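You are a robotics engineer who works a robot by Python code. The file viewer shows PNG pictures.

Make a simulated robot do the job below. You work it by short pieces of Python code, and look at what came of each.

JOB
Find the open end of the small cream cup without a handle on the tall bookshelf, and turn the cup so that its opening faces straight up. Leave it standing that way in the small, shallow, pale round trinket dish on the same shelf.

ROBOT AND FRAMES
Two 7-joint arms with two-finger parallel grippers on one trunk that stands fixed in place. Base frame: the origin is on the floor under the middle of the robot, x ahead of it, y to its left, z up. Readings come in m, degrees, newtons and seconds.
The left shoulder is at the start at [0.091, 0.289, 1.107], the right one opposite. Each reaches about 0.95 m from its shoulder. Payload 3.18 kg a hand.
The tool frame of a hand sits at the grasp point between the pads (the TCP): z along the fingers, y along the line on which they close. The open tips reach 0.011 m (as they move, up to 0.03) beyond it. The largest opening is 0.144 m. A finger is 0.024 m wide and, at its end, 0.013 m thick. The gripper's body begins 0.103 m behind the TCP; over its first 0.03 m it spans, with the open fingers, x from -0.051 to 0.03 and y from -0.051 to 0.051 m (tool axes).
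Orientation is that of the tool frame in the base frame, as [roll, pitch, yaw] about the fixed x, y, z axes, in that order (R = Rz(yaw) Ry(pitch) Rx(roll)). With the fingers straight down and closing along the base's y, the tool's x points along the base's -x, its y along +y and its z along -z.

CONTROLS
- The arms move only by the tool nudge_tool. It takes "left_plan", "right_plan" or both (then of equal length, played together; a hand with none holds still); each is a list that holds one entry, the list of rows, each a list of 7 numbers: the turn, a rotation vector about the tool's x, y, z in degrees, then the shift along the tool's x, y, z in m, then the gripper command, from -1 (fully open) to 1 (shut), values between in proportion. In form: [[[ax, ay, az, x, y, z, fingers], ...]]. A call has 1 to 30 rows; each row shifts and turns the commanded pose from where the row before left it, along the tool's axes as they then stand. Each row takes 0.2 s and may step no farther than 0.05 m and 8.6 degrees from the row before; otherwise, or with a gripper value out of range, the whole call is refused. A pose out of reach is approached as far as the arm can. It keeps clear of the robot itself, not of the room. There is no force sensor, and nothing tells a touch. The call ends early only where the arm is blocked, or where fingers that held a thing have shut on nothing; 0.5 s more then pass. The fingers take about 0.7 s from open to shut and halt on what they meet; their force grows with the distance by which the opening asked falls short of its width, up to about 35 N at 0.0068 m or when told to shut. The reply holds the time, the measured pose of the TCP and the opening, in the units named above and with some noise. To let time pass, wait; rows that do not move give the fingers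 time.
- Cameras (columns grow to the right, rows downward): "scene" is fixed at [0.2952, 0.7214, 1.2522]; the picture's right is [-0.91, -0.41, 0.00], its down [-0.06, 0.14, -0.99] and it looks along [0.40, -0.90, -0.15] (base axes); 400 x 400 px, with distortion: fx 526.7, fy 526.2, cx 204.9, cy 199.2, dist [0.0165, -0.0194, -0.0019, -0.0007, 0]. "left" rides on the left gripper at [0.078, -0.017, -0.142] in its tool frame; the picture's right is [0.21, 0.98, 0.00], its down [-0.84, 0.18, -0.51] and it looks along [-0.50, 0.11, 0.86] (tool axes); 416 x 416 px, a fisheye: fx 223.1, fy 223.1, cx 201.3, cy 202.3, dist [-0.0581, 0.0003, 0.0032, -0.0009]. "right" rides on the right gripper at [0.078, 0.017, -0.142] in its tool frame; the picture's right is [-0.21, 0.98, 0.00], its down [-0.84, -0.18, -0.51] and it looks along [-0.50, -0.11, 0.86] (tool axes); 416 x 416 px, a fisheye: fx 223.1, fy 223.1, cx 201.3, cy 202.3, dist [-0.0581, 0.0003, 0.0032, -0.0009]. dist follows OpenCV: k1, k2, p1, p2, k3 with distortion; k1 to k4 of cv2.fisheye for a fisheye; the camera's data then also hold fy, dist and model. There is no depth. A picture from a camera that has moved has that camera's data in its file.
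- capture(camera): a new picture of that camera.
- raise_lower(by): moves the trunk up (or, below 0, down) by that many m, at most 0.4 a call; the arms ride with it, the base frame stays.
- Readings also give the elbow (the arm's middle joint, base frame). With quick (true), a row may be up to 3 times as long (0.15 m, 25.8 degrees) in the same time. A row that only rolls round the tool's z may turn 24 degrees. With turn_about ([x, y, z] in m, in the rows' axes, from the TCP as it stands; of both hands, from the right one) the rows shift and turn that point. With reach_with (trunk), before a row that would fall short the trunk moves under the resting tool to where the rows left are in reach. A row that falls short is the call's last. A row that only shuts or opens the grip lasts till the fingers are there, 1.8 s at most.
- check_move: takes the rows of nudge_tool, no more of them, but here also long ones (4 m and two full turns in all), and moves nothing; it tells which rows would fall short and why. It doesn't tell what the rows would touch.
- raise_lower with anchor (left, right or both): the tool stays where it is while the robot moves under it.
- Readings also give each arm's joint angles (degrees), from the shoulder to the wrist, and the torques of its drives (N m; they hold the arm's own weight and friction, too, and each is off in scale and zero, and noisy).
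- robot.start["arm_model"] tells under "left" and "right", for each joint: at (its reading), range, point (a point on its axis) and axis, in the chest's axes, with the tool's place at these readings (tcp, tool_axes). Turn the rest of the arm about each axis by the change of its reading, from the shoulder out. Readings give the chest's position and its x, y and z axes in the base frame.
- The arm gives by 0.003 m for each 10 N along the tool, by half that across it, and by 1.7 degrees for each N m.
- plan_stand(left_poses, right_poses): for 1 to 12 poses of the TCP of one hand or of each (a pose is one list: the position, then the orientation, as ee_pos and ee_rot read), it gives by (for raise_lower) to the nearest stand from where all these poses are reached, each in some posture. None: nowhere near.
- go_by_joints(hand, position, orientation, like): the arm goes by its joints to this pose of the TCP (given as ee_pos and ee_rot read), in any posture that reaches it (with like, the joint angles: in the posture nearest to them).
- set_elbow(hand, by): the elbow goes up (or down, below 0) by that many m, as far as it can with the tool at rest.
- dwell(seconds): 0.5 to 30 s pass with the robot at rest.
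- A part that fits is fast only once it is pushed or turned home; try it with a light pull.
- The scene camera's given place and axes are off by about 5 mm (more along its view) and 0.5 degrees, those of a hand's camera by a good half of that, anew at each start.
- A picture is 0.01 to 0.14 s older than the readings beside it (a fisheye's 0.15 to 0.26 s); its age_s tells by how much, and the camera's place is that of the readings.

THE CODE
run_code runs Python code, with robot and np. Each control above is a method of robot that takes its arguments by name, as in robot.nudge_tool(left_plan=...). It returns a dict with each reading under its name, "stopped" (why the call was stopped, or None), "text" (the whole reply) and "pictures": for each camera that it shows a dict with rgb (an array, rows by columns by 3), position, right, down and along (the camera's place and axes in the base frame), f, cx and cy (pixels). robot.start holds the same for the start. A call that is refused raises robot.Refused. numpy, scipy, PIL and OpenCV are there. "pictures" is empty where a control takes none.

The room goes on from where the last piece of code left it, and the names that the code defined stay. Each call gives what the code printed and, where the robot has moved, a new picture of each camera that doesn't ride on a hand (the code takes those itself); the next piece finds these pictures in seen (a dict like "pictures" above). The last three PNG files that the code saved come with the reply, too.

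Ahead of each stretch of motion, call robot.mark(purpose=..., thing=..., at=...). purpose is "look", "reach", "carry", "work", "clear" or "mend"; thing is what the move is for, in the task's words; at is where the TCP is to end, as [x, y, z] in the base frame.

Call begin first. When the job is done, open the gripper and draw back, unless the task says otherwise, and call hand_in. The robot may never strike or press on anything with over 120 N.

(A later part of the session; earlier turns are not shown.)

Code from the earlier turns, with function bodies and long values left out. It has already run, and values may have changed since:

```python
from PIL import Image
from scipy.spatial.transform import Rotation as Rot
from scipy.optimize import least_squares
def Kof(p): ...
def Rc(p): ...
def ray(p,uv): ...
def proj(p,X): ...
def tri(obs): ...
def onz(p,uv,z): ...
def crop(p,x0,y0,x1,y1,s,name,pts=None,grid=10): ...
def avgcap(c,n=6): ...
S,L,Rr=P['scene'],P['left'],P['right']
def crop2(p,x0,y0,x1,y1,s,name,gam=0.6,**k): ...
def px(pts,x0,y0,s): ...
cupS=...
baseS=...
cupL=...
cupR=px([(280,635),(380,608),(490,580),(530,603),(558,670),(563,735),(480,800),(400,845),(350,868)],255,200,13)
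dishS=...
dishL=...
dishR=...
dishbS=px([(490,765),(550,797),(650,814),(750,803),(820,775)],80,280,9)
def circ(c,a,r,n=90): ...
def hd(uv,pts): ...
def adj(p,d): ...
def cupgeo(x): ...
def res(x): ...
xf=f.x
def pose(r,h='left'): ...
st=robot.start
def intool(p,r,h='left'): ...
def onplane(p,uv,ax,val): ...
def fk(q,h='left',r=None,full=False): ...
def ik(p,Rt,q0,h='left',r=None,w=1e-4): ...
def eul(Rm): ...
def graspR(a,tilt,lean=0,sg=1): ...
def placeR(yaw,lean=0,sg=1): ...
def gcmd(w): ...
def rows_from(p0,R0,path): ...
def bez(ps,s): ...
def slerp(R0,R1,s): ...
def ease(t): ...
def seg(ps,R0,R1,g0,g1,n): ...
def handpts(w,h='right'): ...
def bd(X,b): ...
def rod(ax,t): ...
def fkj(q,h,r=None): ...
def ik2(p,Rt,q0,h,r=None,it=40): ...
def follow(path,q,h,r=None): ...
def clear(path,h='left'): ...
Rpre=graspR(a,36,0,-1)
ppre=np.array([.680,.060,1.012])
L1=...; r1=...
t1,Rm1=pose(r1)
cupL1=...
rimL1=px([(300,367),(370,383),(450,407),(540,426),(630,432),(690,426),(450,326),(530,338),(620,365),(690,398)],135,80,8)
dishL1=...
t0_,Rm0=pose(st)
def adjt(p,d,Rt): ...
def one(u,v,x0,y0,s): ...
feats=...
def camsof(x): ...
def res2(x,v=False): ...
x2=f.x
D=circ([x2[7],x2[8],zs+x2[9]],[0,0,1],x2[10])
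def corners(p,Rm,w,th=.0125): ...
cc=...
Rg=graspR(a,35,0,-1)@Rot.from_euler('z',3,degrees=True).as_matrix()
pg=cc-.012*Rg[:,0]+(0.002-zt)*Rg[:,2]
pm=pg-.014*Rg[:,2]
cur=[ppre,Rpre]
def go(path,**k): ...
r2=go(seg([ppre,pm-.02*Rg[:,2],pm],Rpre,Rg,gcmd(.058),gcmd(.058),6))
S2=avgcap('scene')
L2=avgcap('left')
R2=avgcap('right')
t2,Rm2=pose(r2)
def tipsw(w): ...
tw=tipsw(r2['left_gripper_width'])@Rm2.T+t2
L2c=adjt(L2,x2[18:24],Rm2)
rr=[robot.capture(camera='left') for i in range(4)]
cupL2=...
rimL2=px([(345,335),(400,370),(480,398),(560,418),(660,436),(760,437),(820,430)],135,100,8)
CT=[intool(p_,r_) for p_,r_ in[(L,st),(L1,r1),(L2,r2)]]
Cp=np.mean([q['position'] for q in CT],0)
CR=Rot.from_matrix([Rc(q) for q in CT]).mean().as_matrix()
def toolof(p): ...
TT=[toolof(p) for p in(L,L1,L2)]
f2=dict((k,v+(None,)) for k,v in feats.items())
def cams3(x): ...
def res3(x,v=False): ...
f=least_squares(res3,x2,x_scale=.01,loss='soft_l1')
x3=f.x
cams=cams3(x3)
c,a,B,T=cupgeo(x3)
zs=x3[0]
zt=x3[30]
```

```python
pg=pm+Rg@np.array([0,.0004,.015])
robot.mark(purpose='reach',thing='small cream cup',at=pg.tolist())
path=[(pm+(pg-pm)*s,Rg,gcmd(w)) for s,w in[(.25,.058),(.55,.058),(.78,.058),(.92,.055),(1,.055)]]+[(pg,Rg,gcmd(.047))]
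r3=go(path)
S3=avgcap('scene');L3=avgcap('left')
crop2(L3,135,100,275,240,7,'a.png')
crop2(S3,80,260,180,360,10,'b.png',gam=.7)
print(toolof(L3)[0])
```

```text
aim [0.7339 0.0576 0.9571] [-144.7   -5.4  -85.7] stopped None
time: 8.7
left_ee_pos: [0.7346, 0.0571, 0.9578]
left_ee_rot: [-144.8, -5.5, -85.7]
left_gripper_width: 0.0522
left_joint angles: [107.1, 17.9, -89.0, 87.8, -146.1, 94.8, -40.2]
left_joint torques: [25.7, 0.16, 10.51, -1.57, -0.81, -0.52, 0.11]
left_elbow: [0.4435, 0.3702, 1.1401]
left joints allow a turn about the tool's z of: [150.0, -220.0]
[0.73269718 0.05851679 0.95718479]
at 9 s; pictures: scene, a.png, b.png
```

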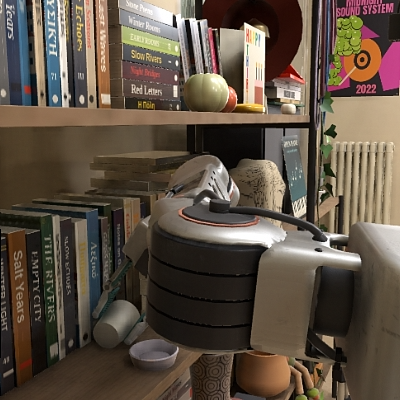

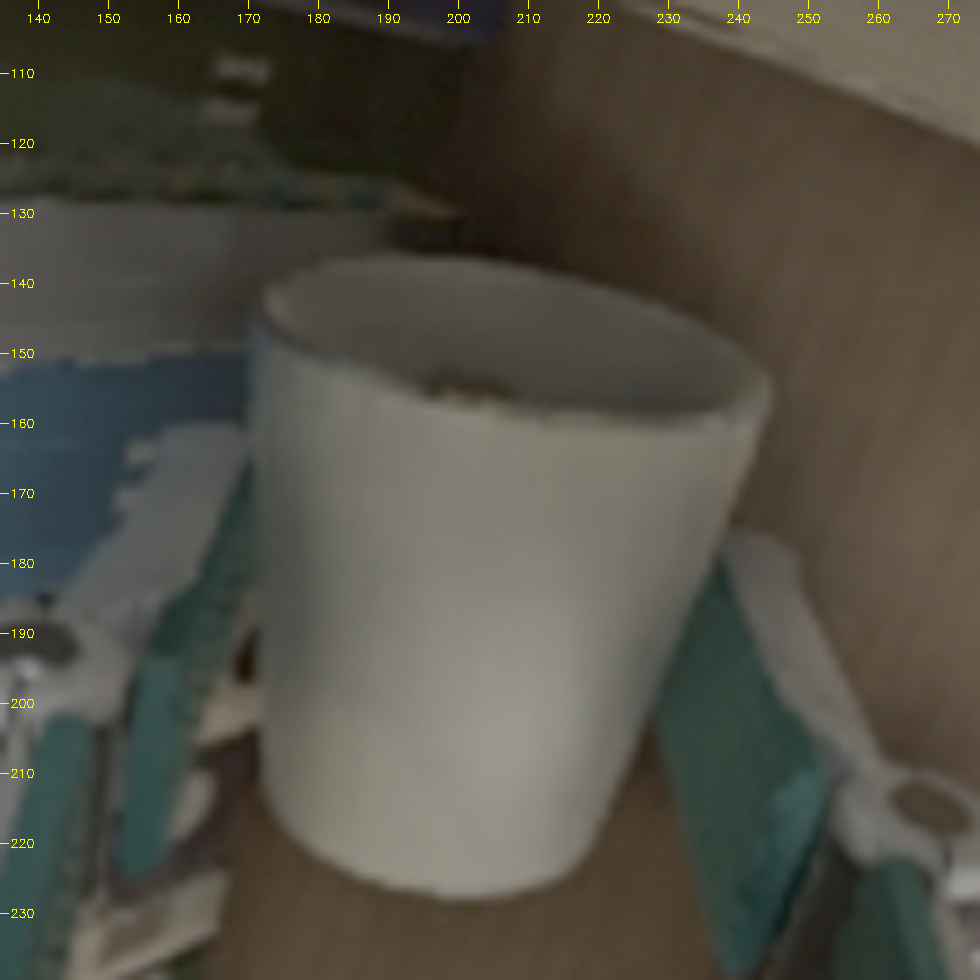

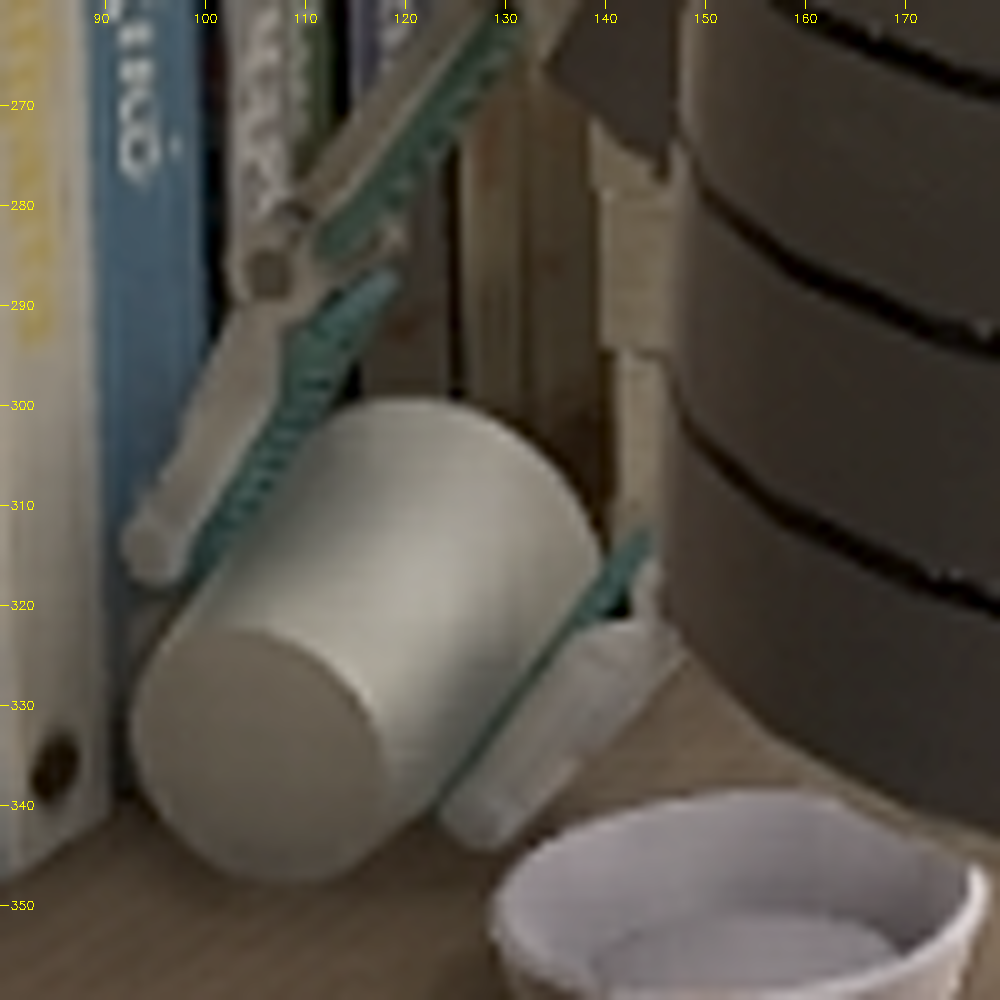

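```python
Ltool=dict(L3);Ltool['position']=Cp;Ltool['right'],Ltool['down'],Ltool['along']=CR.T
Ltool=adj(Ltool,x3[18:24])
H,rb,rt=x3[4:7]
def cupm(c,a): a=a/np.linalg.norm(a);return circ(c-a*H/2,a,rb),circ(c+a*H/2,a,rt)
def fithand(sil,rim):
    def e(x):
        B,T=cupm(x[:3],np.array([1,x[3],x[4]]));return np.r_[hd(proj(Ltool,np.r_[B,T]),sil),hd(proj(Ltool,T),rim)]
    f=least_squares(e,[0,0,.03,-.05,0.02],x_scale=.01,loss='soft_l1');x=f.x;a=np.array([1,x[3],x[4]]);return x[:3],a/np.linalg.norm(a),f.cost
print(fithand(cupL2,rimL2))
sil3=px([(251,330),(249,420),(254,560),(259,700),(266,800),(300,845),(380,885),(470,899),(540,888),(585,858),(622,780),(670,668),(720,552),(755,455),(770,390),(725,340),(640,297),(540,267),(440,254),(350,257),(285,277)],135,100,7)
rim3=px([(285,335),(340,366),(410,390),(500,411),(590,424),(680,425),(730,418)],135,100,7)
ch,ah,cost=fithand(sil3,rim3);print(ch,ah,cost)
boxes=dict(shelf=([.617,-.65,.888],[1,.42,.9096]),upper=([.617,-.65,1.25],[1,.42,1.5]),books=([.785,-.5,.9],[1,.38,1.13]),stack=([.629,-.2,.9],[.748,-.013,1.066]),dish=([.621,.057,.9],[.694,.130,.9265]))
dish=np.array([x3[7],x3[8],zs]);print(dish,[onz(cams[0],uv,zs).round(4) for uv in[(143,398),(199,346.5)]])
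# dish floor height from its inner edge
flo=px([(590,955),(650,928),(760,912),(840,922),(895,950)],80,260,10);flo1=px([(228,770),(217,820),(228,880),(262,925)],200,100,7)
ff=least_squares(lambda x:np.r_[hd(proj(cams[0],circ(dish+[0,0,x[0]],[0,0,1],x[1])),flo),hd(proj(cams[3],circ(dish+[0,0,x[0]],[0,0,1],x[1])),flo1)],[.003,.027]);print('floor',ff.x,ff.fun.round(1))
def uprightR(yaw,ah):
    R_=placeR(yaw,0,-1);v=R_@ah;ax=np.cross(v,[0,0,1]);return Rot.from_rotvec(ax/np.linalg.norm(ax)*np.arccos(v[2])).as_matrix()@R_
gh=gcmd(.045)
c0=pg+Rg@ch;c1=c0+[-.020,.008,.030]
lift=[(p-Rm@ch,Rm,g) for p,Rm,g in seg([c0,c0+[-.008,0,.015],c1],Rg,Rg,gh,gh,4)]
for yaw in(-40,-43,-46):
    Rp=uprightR(yaw,ah);c2=dish+[0,0,.030+H/2]
    carry=[(p-Rm@ch,Rm,g) for p,Rm,g in seg([c1,c1+[-.025,.015,.025],c2+[0,0,.02],c2],Rg,Rp,gh,gh,20)]
    pe=carry[-1][0]-[0,0,.027]
    rest=[(pe,Rp,gh),(pe,Rp,0),(pe-.07*Rp[:,2],Rp,0),(pe-.07*Rp[:,2]+[-.03,.04,.02],Rp,0)]
    print(yaw,robot.check_move(left_plan=[rows_from(pg,Rg,lift+carry+rest)])['text'],clear(carry),clear(rest))
    print({k:round(min(bd(np.vstack(cupm(p+Rm@ch,Rm@ah)),b).min() for p,Rm,g in carry),4) for k,b in boxes.items()},np.linalg.norm(np.array(rows_from(pg,Rg,lift+carry))[:,:3],axis=1).max())
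    qs,em=follow(lift+carry+rest,r3['left_joint angles'],'left',r3);print(em,qs[-4].round(0),fkj(qs[-4],'left',r3)[3][3:].round(3))
```

```text
(array([-0.00064056,  0.00037283,  0.04308989]), array([ 0.998775  , -0.04936225,  0.00344442]), np.float64(2.5912704931847665))
[0.00031171 0.00059133 0.0269583 ] [ 0.99836646 -0.05674169 -0.00669314] 3.006719058201187
[0.65749273 0.09354711 0.90955264] [array([0.618 , 0.1913, 0.9096]), array([0.6174, 0.0251, 0.9096])]
floor [0.00360307 0.02466864] [ 0.8  0.2 -0.1 -0.3 -0.6 -0.1  0.2  0.3 -0.4]
-40 every row is in reach {'shelf': 0.0282, 'upper': 0.0622, 'books': 0.0246, 'stack': 0.033, 'dish': 0.0167, 'wrist-upper': 0.0772} {'shelf': 0.0195, 'upper': 0.2103, 'books': 0.093, 'stack': 0.067, 'dish': 0.0032, 'wrist-upper': 0.3495}
{'shelf': np.float64(0.0296), 'upper': np.float64(0.2216), 'books': np.float64(0.0231), 'stack': np.float64(0.041), 'dish': np.float64(0.0131)} 6.182299670165683
0.0008392225139194911 [  31.   37.  -32.  123. -161.   29.    6.] [[0.217 0.493 0.83 ]
 [0.305 0.428 0.853]
 [0.445 0.273 0.946]
 [0.487 0.237 0.945]]
-43 every row is in reach {'shelf': 0.0227, 'upper': 0.0616, 'books': 0.0246, 'stack': 0.033, 'dish': 0.0167, 'wrist-upper': 0.0772} {'shelf': 0.0177, 'upper': 0.2086, 'books': 0.0911, 'stack': 0.0686, 'dish': 0.0026, 'wrist-upper': 0.3449}
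{'shelf': np.float64(0.0296), 'upper': np.float64(0.2216), 'books': np.float64(0.0231), 'stack': np.float64(0.041), 'dish': np.float64(0.0131)} 6.16733865900178
0.0009234201496212997 [  37.   44.  -39.  122. -161.   22.   17.] [[0.233 0.525 0.866]
 [0.319 0.455 0.879]
 [0.455 0.284 0.946]
 [0.495 0.246 0.945]]
-46 every row is in reach {'shelf': 0.0179, 'upper': 0.0606, 'books': 0.0246, 'stack': 0.0331, 'dish': 0.0167, 'wrist-upper': 0.0771} {'shelf': 0.0109, 'upper': 0.207, 'books': 0.0893, 'stack': 0.0704, 'dish': 0.0026, 'wrist-upper': 0.3402}
{'shelf': np.float64(0.0296), 'upper': np.float64(0.2216), 'books': np.float64(0.0231), 'stack': np.float64(0.041), 'dish': np.float64(0.0131)} 6.159051496267401
0.000986980230735859 [  40.   46.  -42.  120. -151.   18.   13.] [[0.239 0.536 0.882]
 [0.327 0.467 0.89 ]
 [0.465 0.294 0.946]
 [0.503 0.254 0.945]]
at 9 s; pictures: scene
```

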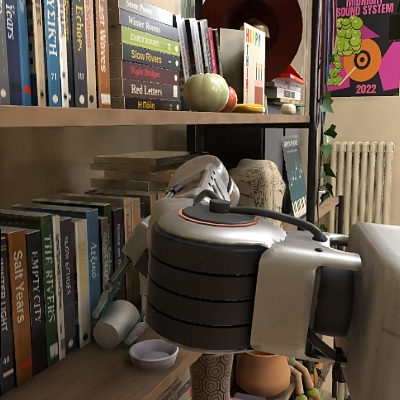

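```python
Rp=uprightR(-43,ah);c2=dish+[0,0,.030+H/2]
robot.mark(purpose='carry',thing='small cream cup',at=(c2-Rp@ch).tolist())
r4=go(lift)
L4=avgcap('left')
crop2(L4,135,100,275,240,7,'a.png',pts=proj(Ltool,np.vstack(cupm(ch,ah))))
```

```text
aim [0.7139 0.0656 0.9871] [-144.7   -5.4  -85.7] stopped None
time: 10.0
left_ee_pos: [0.7116, 0.0647, 0.988]
left_ee_rot: [-144.8, -5.5, -85.7]
left_gripper_width: 0.0522
left_joint angles: [110.5, 20.2, -88.4, 92.7, -144.6, 98.3, -39.9]
left_joint torques: [25.84, 1.05, 10.9, -1.57, -0.78, -0.6, 0.04]
left_elbow: [0.4423, 0.3853, 1.1628]
left joints allow a turn about the tool's z of: [150.0, -220.0]
at 10 s; pictures: scene, a.png
```

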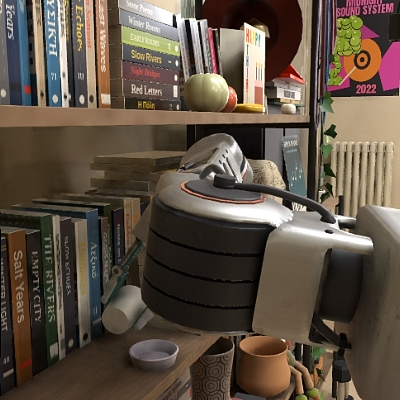

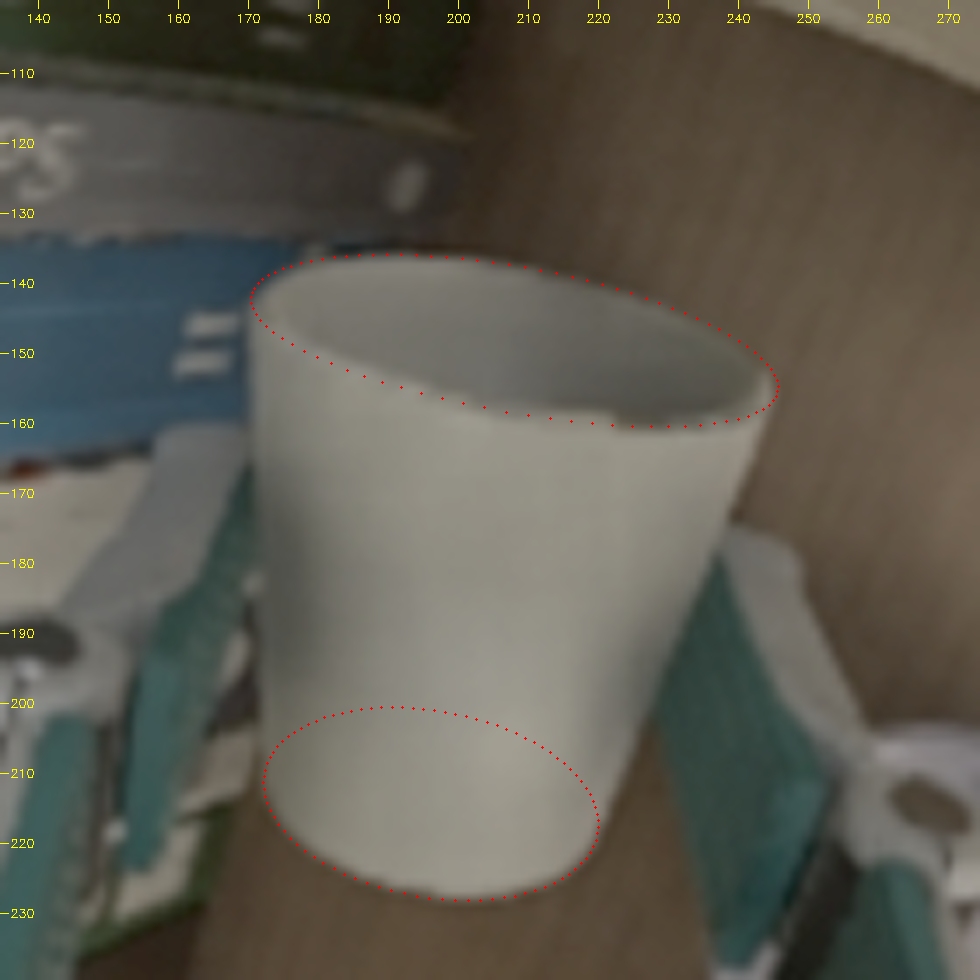

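```python
carry=[(p-Rm@ch,Rm,g) for p,Rm,g in seg([c1,c1+[-.025,.015,.025],c2+[0,0,.02],c2],Rg,Rp,gh,gh,20)]
ck=robot.check_move(left_plan=[rows_from(cur[0],cur[1],carry)]);print(ck['text'])
if ck['text'].startswith('every'):
    r5=go(carry)
    S5=avgcap('scene');L5=avgcap('left');R5=avgcap('right')
    t5,Rm5=toolof(L5);print(t5,eul(Rm5))
    L5c=adjt(L5,x3[18:24],Rm5)
    D=circ(dish+[0,0,x3[9]],[0,0,1],x3[10]);CW=np.vstack(cupm(t5+Rm5@ch,Rm5@ah))
    crop2(L5,125,120,285,300,6,'a.png',pts=proj(L5c,np.r_[CW,D]))
    crop2(S5,100,260,300,400,6,'b.png',pts=proj(cams[0],CW),gam=.7)
    crop2(R5,265,195,345,275,11,'c.png',pts=proj(cams[2],CW),gam=.6)
```

```text
every row is in reach
aim [0.6382 0.1124 0.9711] [ -96.7  -86.7 -126.3] stopped None
time: 14.5
left_ee_pos: [0.6411, 0.1123, 0.9703]
left_ee_rot: [-96.2, -86.6, -126.9]
left_gripper_width: 0.0522
left_joint angles: [37.8, 41.9, -35.7, 123.2, -155.6, 27.8, 9.9]
left_joint torques: [15.35, 5.37, 8.19, 5.53, -0.37, -1.39, 0.08]
left_elbow: [0.2413, 0.5155, 0.8656]
left joints allow a turn about the tool's z of: [190.0, -180.0]
[0.63790768 0.11203413 0.96814598] [ -98.65695324  -86.43707848 -124.30418921]
at 15 s; pictures: scene, a.png, b.png, c.png
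```

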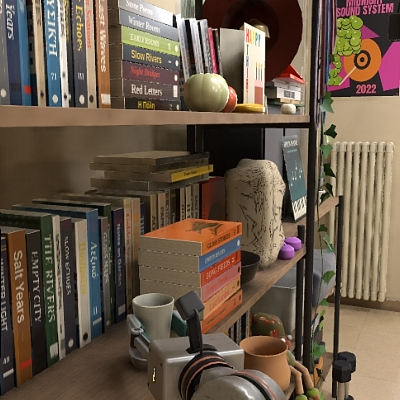

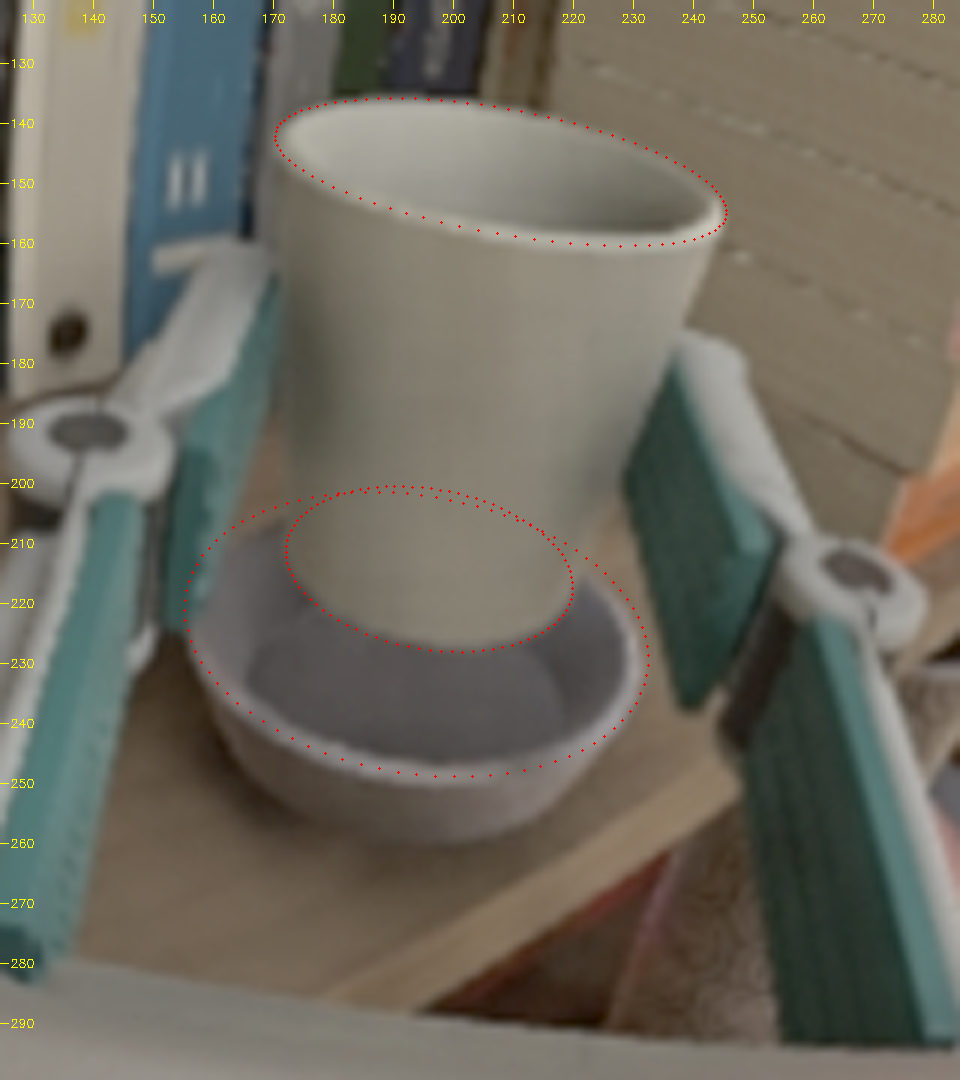

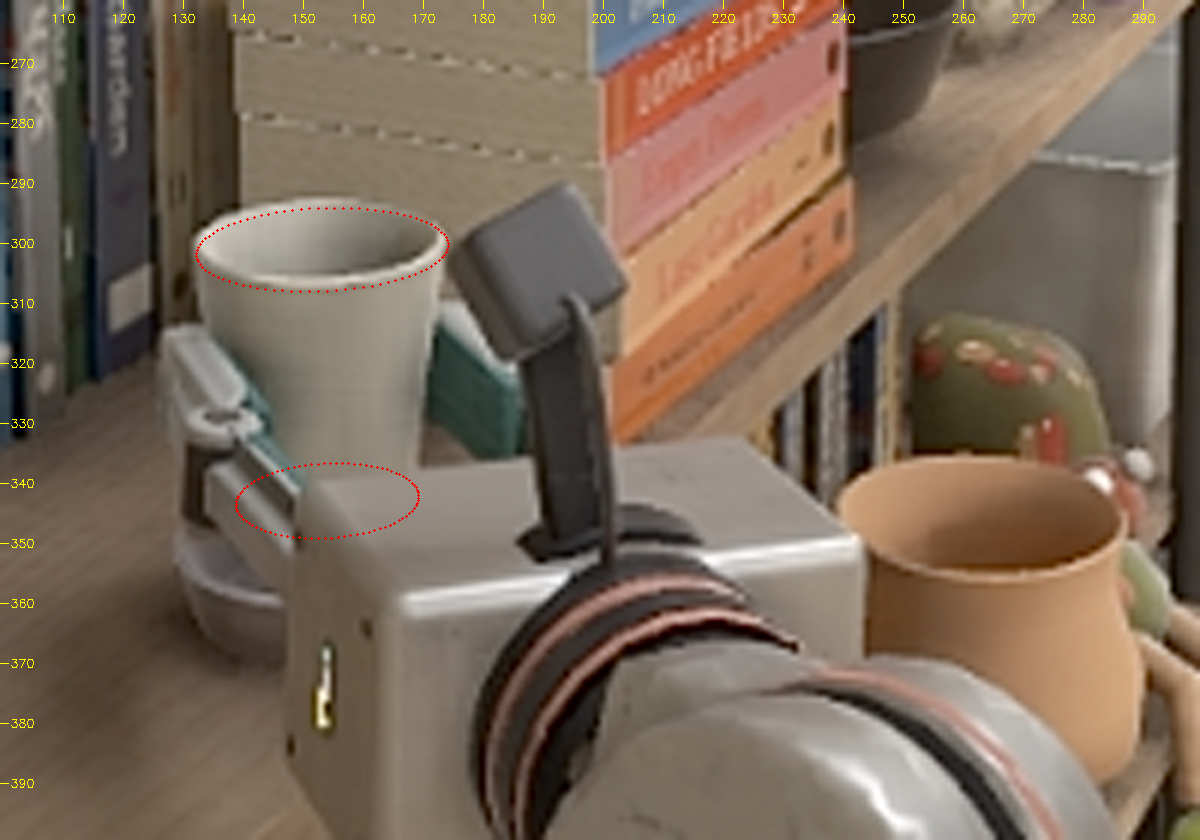

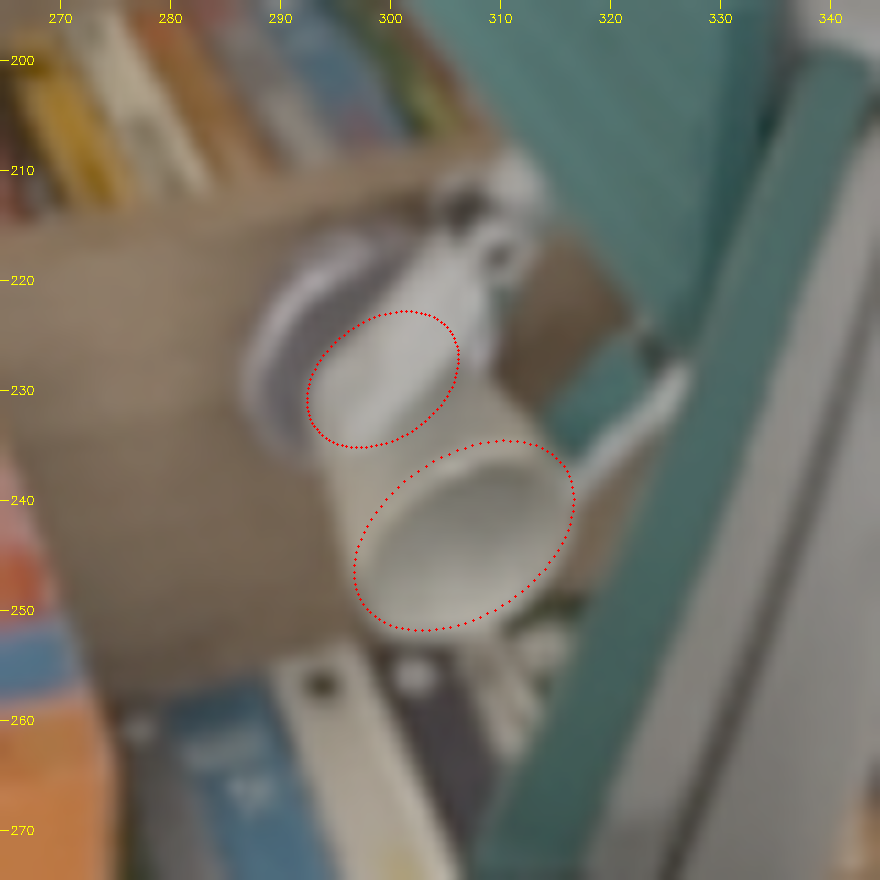

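```python
dishL5=px([(187,630),(205,675),(250,722),(320,763),(400,783),(480,782),(560,755),(620,710),(643,655),(628,608),(595,575),(250,530)],125,120,6)
rimS5=px([(195,250),(215,220),(265,202),(330,196),(400,205),(438,222),(448,240),(425,268),(375,285),(315,291),(255,286),(213,271)],100,260,6)
Rm5=slerp(Rm5,pose(r5)[1],.5)
def e5(t): return np.r_[hd(proj(Ltool,(D-t)@Rm5),dishL5),hd(proj(cams[0],cupm(t+Rm5@ch,Rm5@ah)[1]),rimS5)]
f=least_squares(e5,t5);tt=f.x;print(tt,f.fun.round(1));base=tt+Rm5@(ch-ah*H/2);print('base rel dish',base-dish,'axis',Rm5@ah)
```

```text
[0.63730188 0.11235816 0.96986956] [-0.4 -0.1  0.2  0.8  0.8  0.2 -1.3 -1.4  0.1  0.5  0.  -1.   0.4  0.9  1.1  0.9  0.4 -0.1 -0.2  0.6  1.   1.   0.9  0.5]
base rel dish [-0.0008475   0.00007917  0.02875229] axis [-0.00149388 -0.00334111  0.9999933 ]
at 15 s; pictures: none, as the robot has not moved
```

```python
pe=cur[0]+[.0007,0,-.0258]
robot.mark(purpose='carry',thing='small cream cup',at=pe.tolist())
r6=go(seg([cur[0],pe+[0,0,.008],pe],Rp,Rp,gh,gh,6))
S6=avgcap('scene');L6=avgcap('left')
t6=tt+[.0007,0,-.0258];CW=np.vstack(cupm(t6+Rm5@ch,Rm5@ah))
crop2(L6,125,120,285,300,6,'a.png',pts=proj(Ltool,(np.r_[CW,D]-t6)@Rm5))
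crop2(S6,100,280,220,400,8,'b.png',pts=proj(cams[0],np.r_[CW[90:],D]),gam=.7)
```

```text
aim [0.6389 0.1124 0.9453] [ -96.7  -86.7 -126.3] stopped None
time: 16.1
left_ee_pos: [0.6384, 0.1121, 0.9447]
left_ee_rot: [-95.1, -86.6, -127.7]
left_gripper_width: 0.0522
left_joint angles: [32.1, 38.1, -32.0, 121.3, -149.9, 26.5, -0.7]
left_joint torques: [14.7, 5.02, 7.67, 6.25, -0.14, -1.42, 0.05]
left_elbow: [0.2201, 0.4996, 0.841]
left joints allow a turn about the tool's z of: [190.0, -170.0]
at 16 s; pictures: scene, a.png, b.png
```

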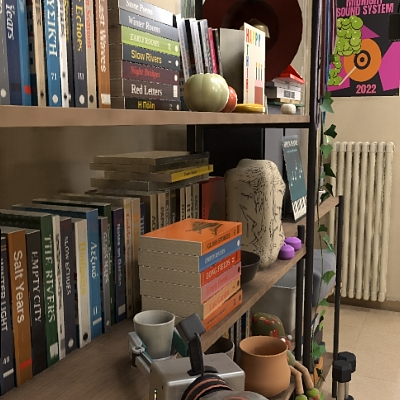

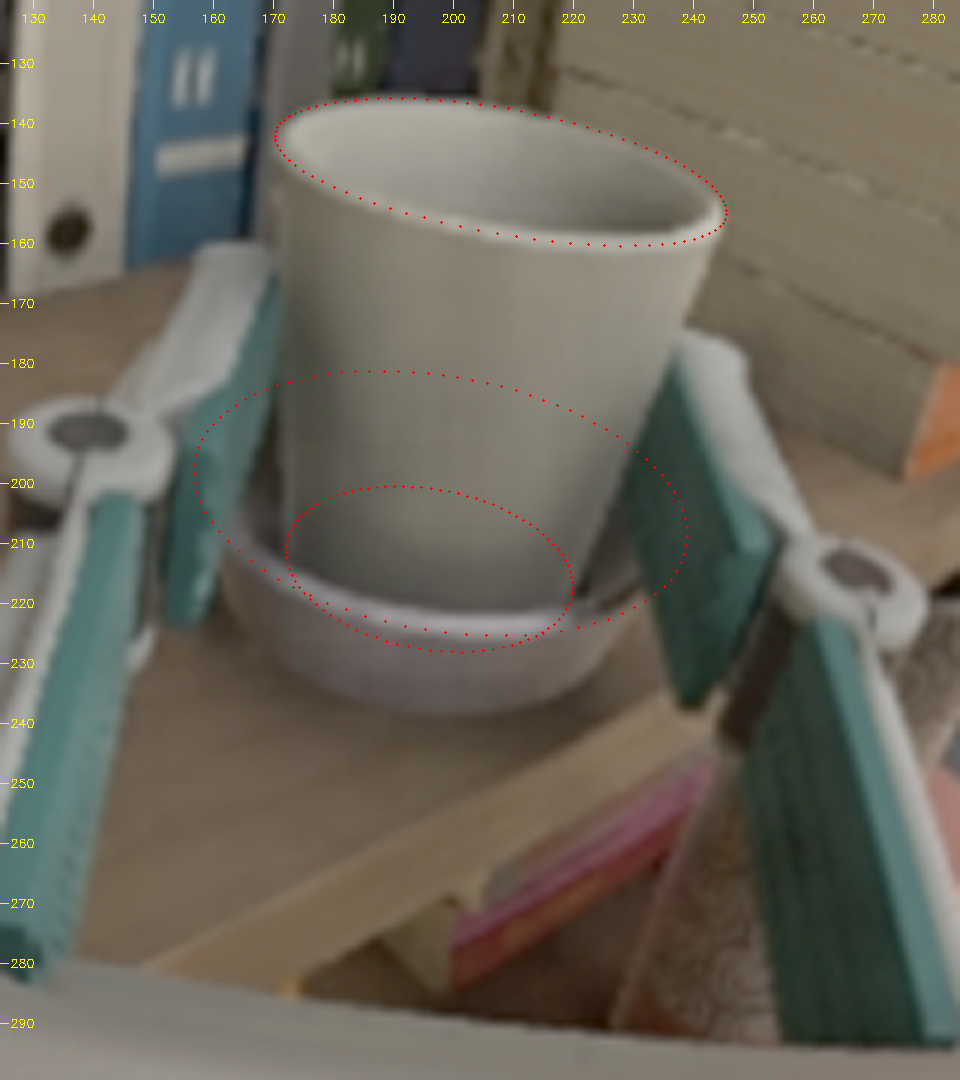

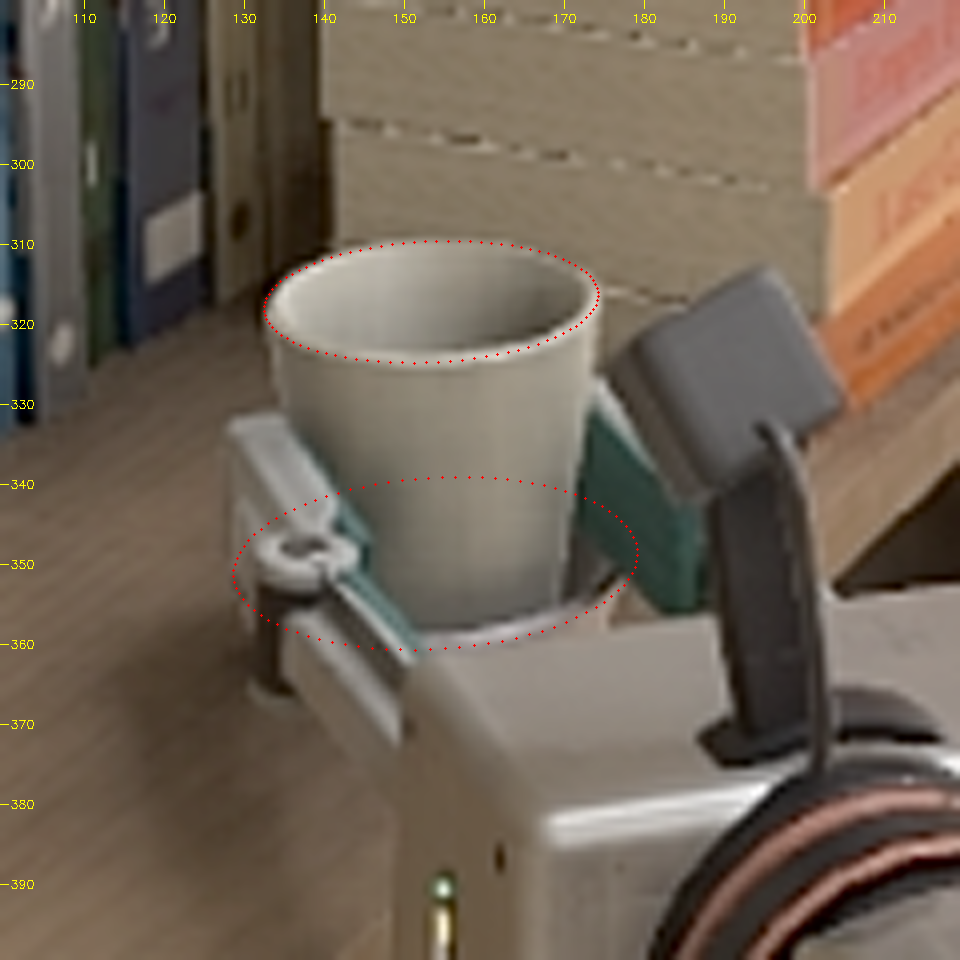

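```python
pb=pe-.10*Rp[:,2]+[-.015,.01,.03]
path=[(pe,Rp,gcmd(.058)),(pe,Rp,gcmd(.078))]+seg([pe,pe-.05*Rp[:,2]+[0,0,.006],pb],Rp,Rp,gcmd(.078),gcmd(.10),8)
ck=robot.check_move(left_plan=[rows_from(cur[0],cur[1],path)]);print(ck['text'],clear(path))
if ck['text'].startswith('every'):
    robot.mark(purpose='clear',thing='small cream cup',at=pb.tolist())
    r7=go(path)
    S7=avgcap('scene');L7=avgcap('left');R7=avgcap('right')
    CW=np.vstack(cupm(dish+[0,0,.003+H/2],np.array([0,0,1.])))
    crop2(S7,100,280,220,400,8,'a.png',pts=proj(cams[0],np.r_[CW[90:],D]),gam=.7)
    crop2(L7,0,0,416,416,2,'b.png',grid=0,gam=.8)
    Image.fromarray(np.hstack([S['rgb'],S7['rgb'],np.clip(np.abs(S7['rgb'].astype(int)-S['rgb'])*3,0,255).astype(np.uint8)])).save('c.png')
```

```text
every row is in reach {'shelf': 0.017, 'upper': 0.2073, 'books': 0.0883, 'stack': 0.0665, 'dish': 0.0042, 'wrist-upper': 0.3435}
aim [0.5507 0.1906 0.976 ] [ -96.7  -86.7 -126.3] stopped None
time: 19.0
left_ee_pos: [0.5523, 0.1905, 0.9758]
left_ee_rot: [-98.4, -86.8, -124.5]
left_gripper_width: 0.0982
left_joint angles: [13.7, 55.8, -15.6, 137.0, -143.0, 20.6, 6.2]
left_joint torques: [9.25, 11.04, 7.94, 4.6, -0.12, -1.28, 0.08]
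left_elbow: [0.1314, 0.5863, 0.8969]
left joints allow a turn about the tool's z of: [200.0, -230.0]
at 19 s; pictures: scene, a.png, b.png, c.png
```

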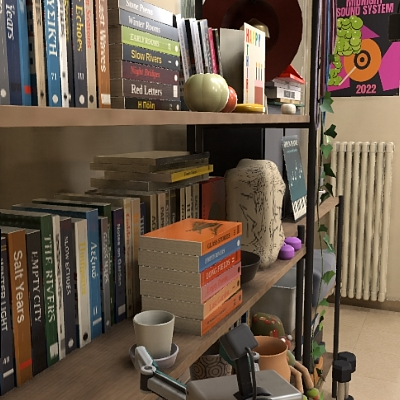

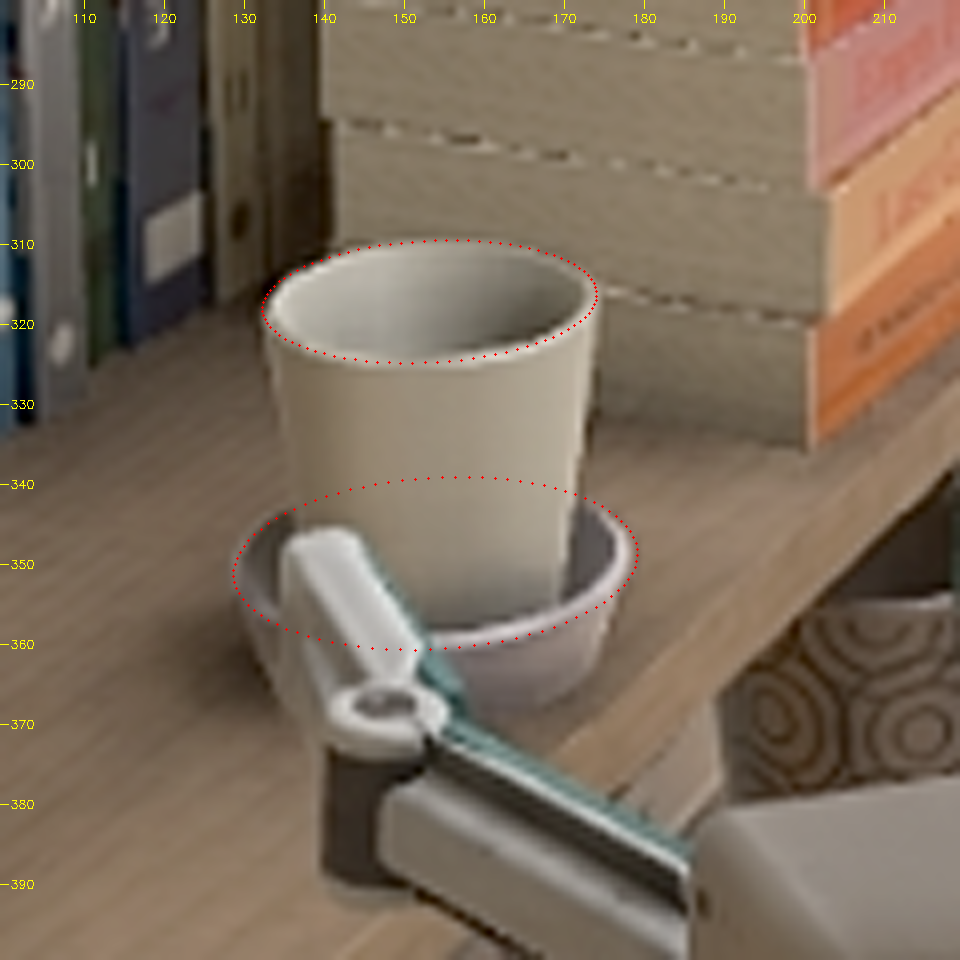

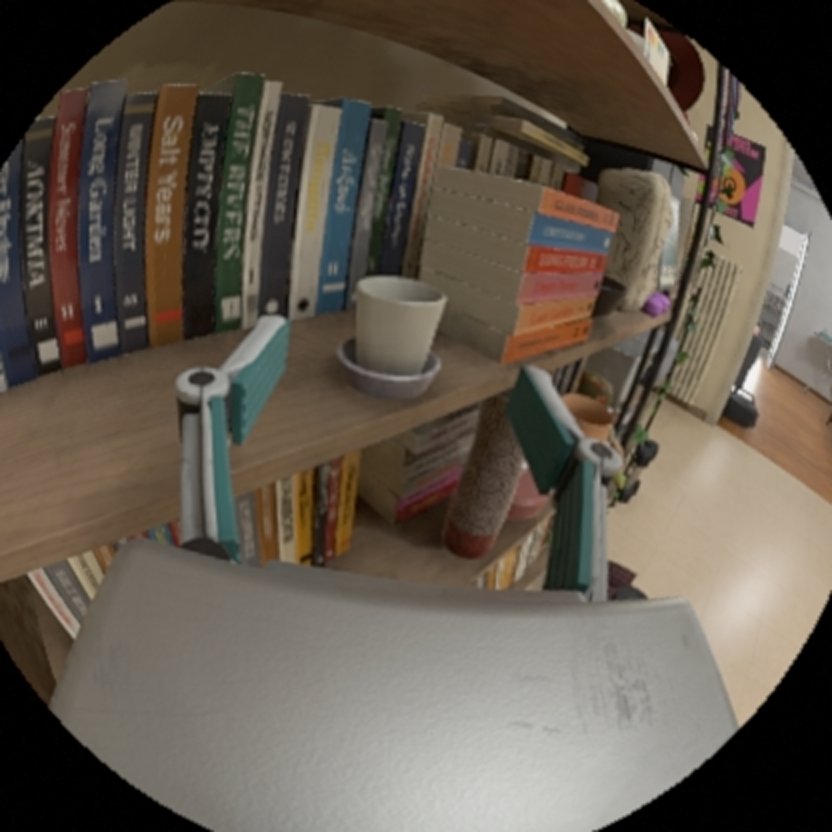

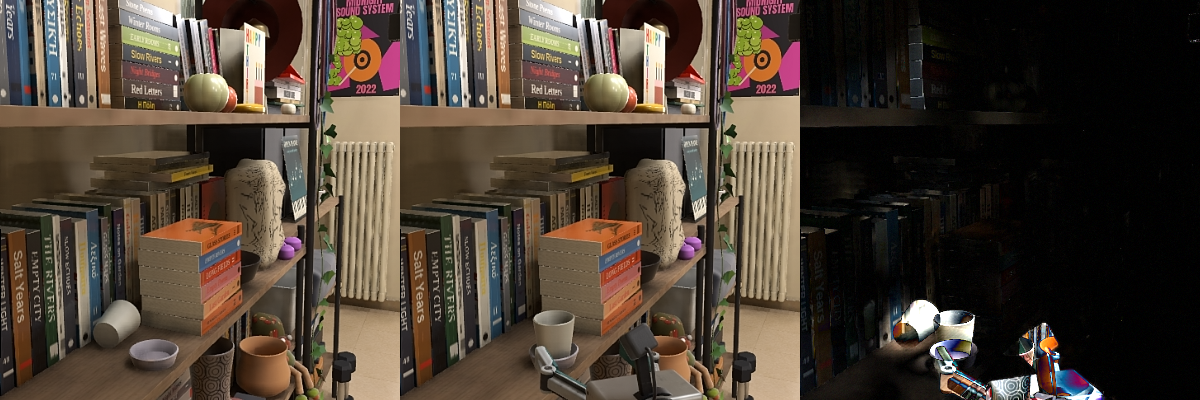

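Request:
hand_in()

```text
Handed in.
```

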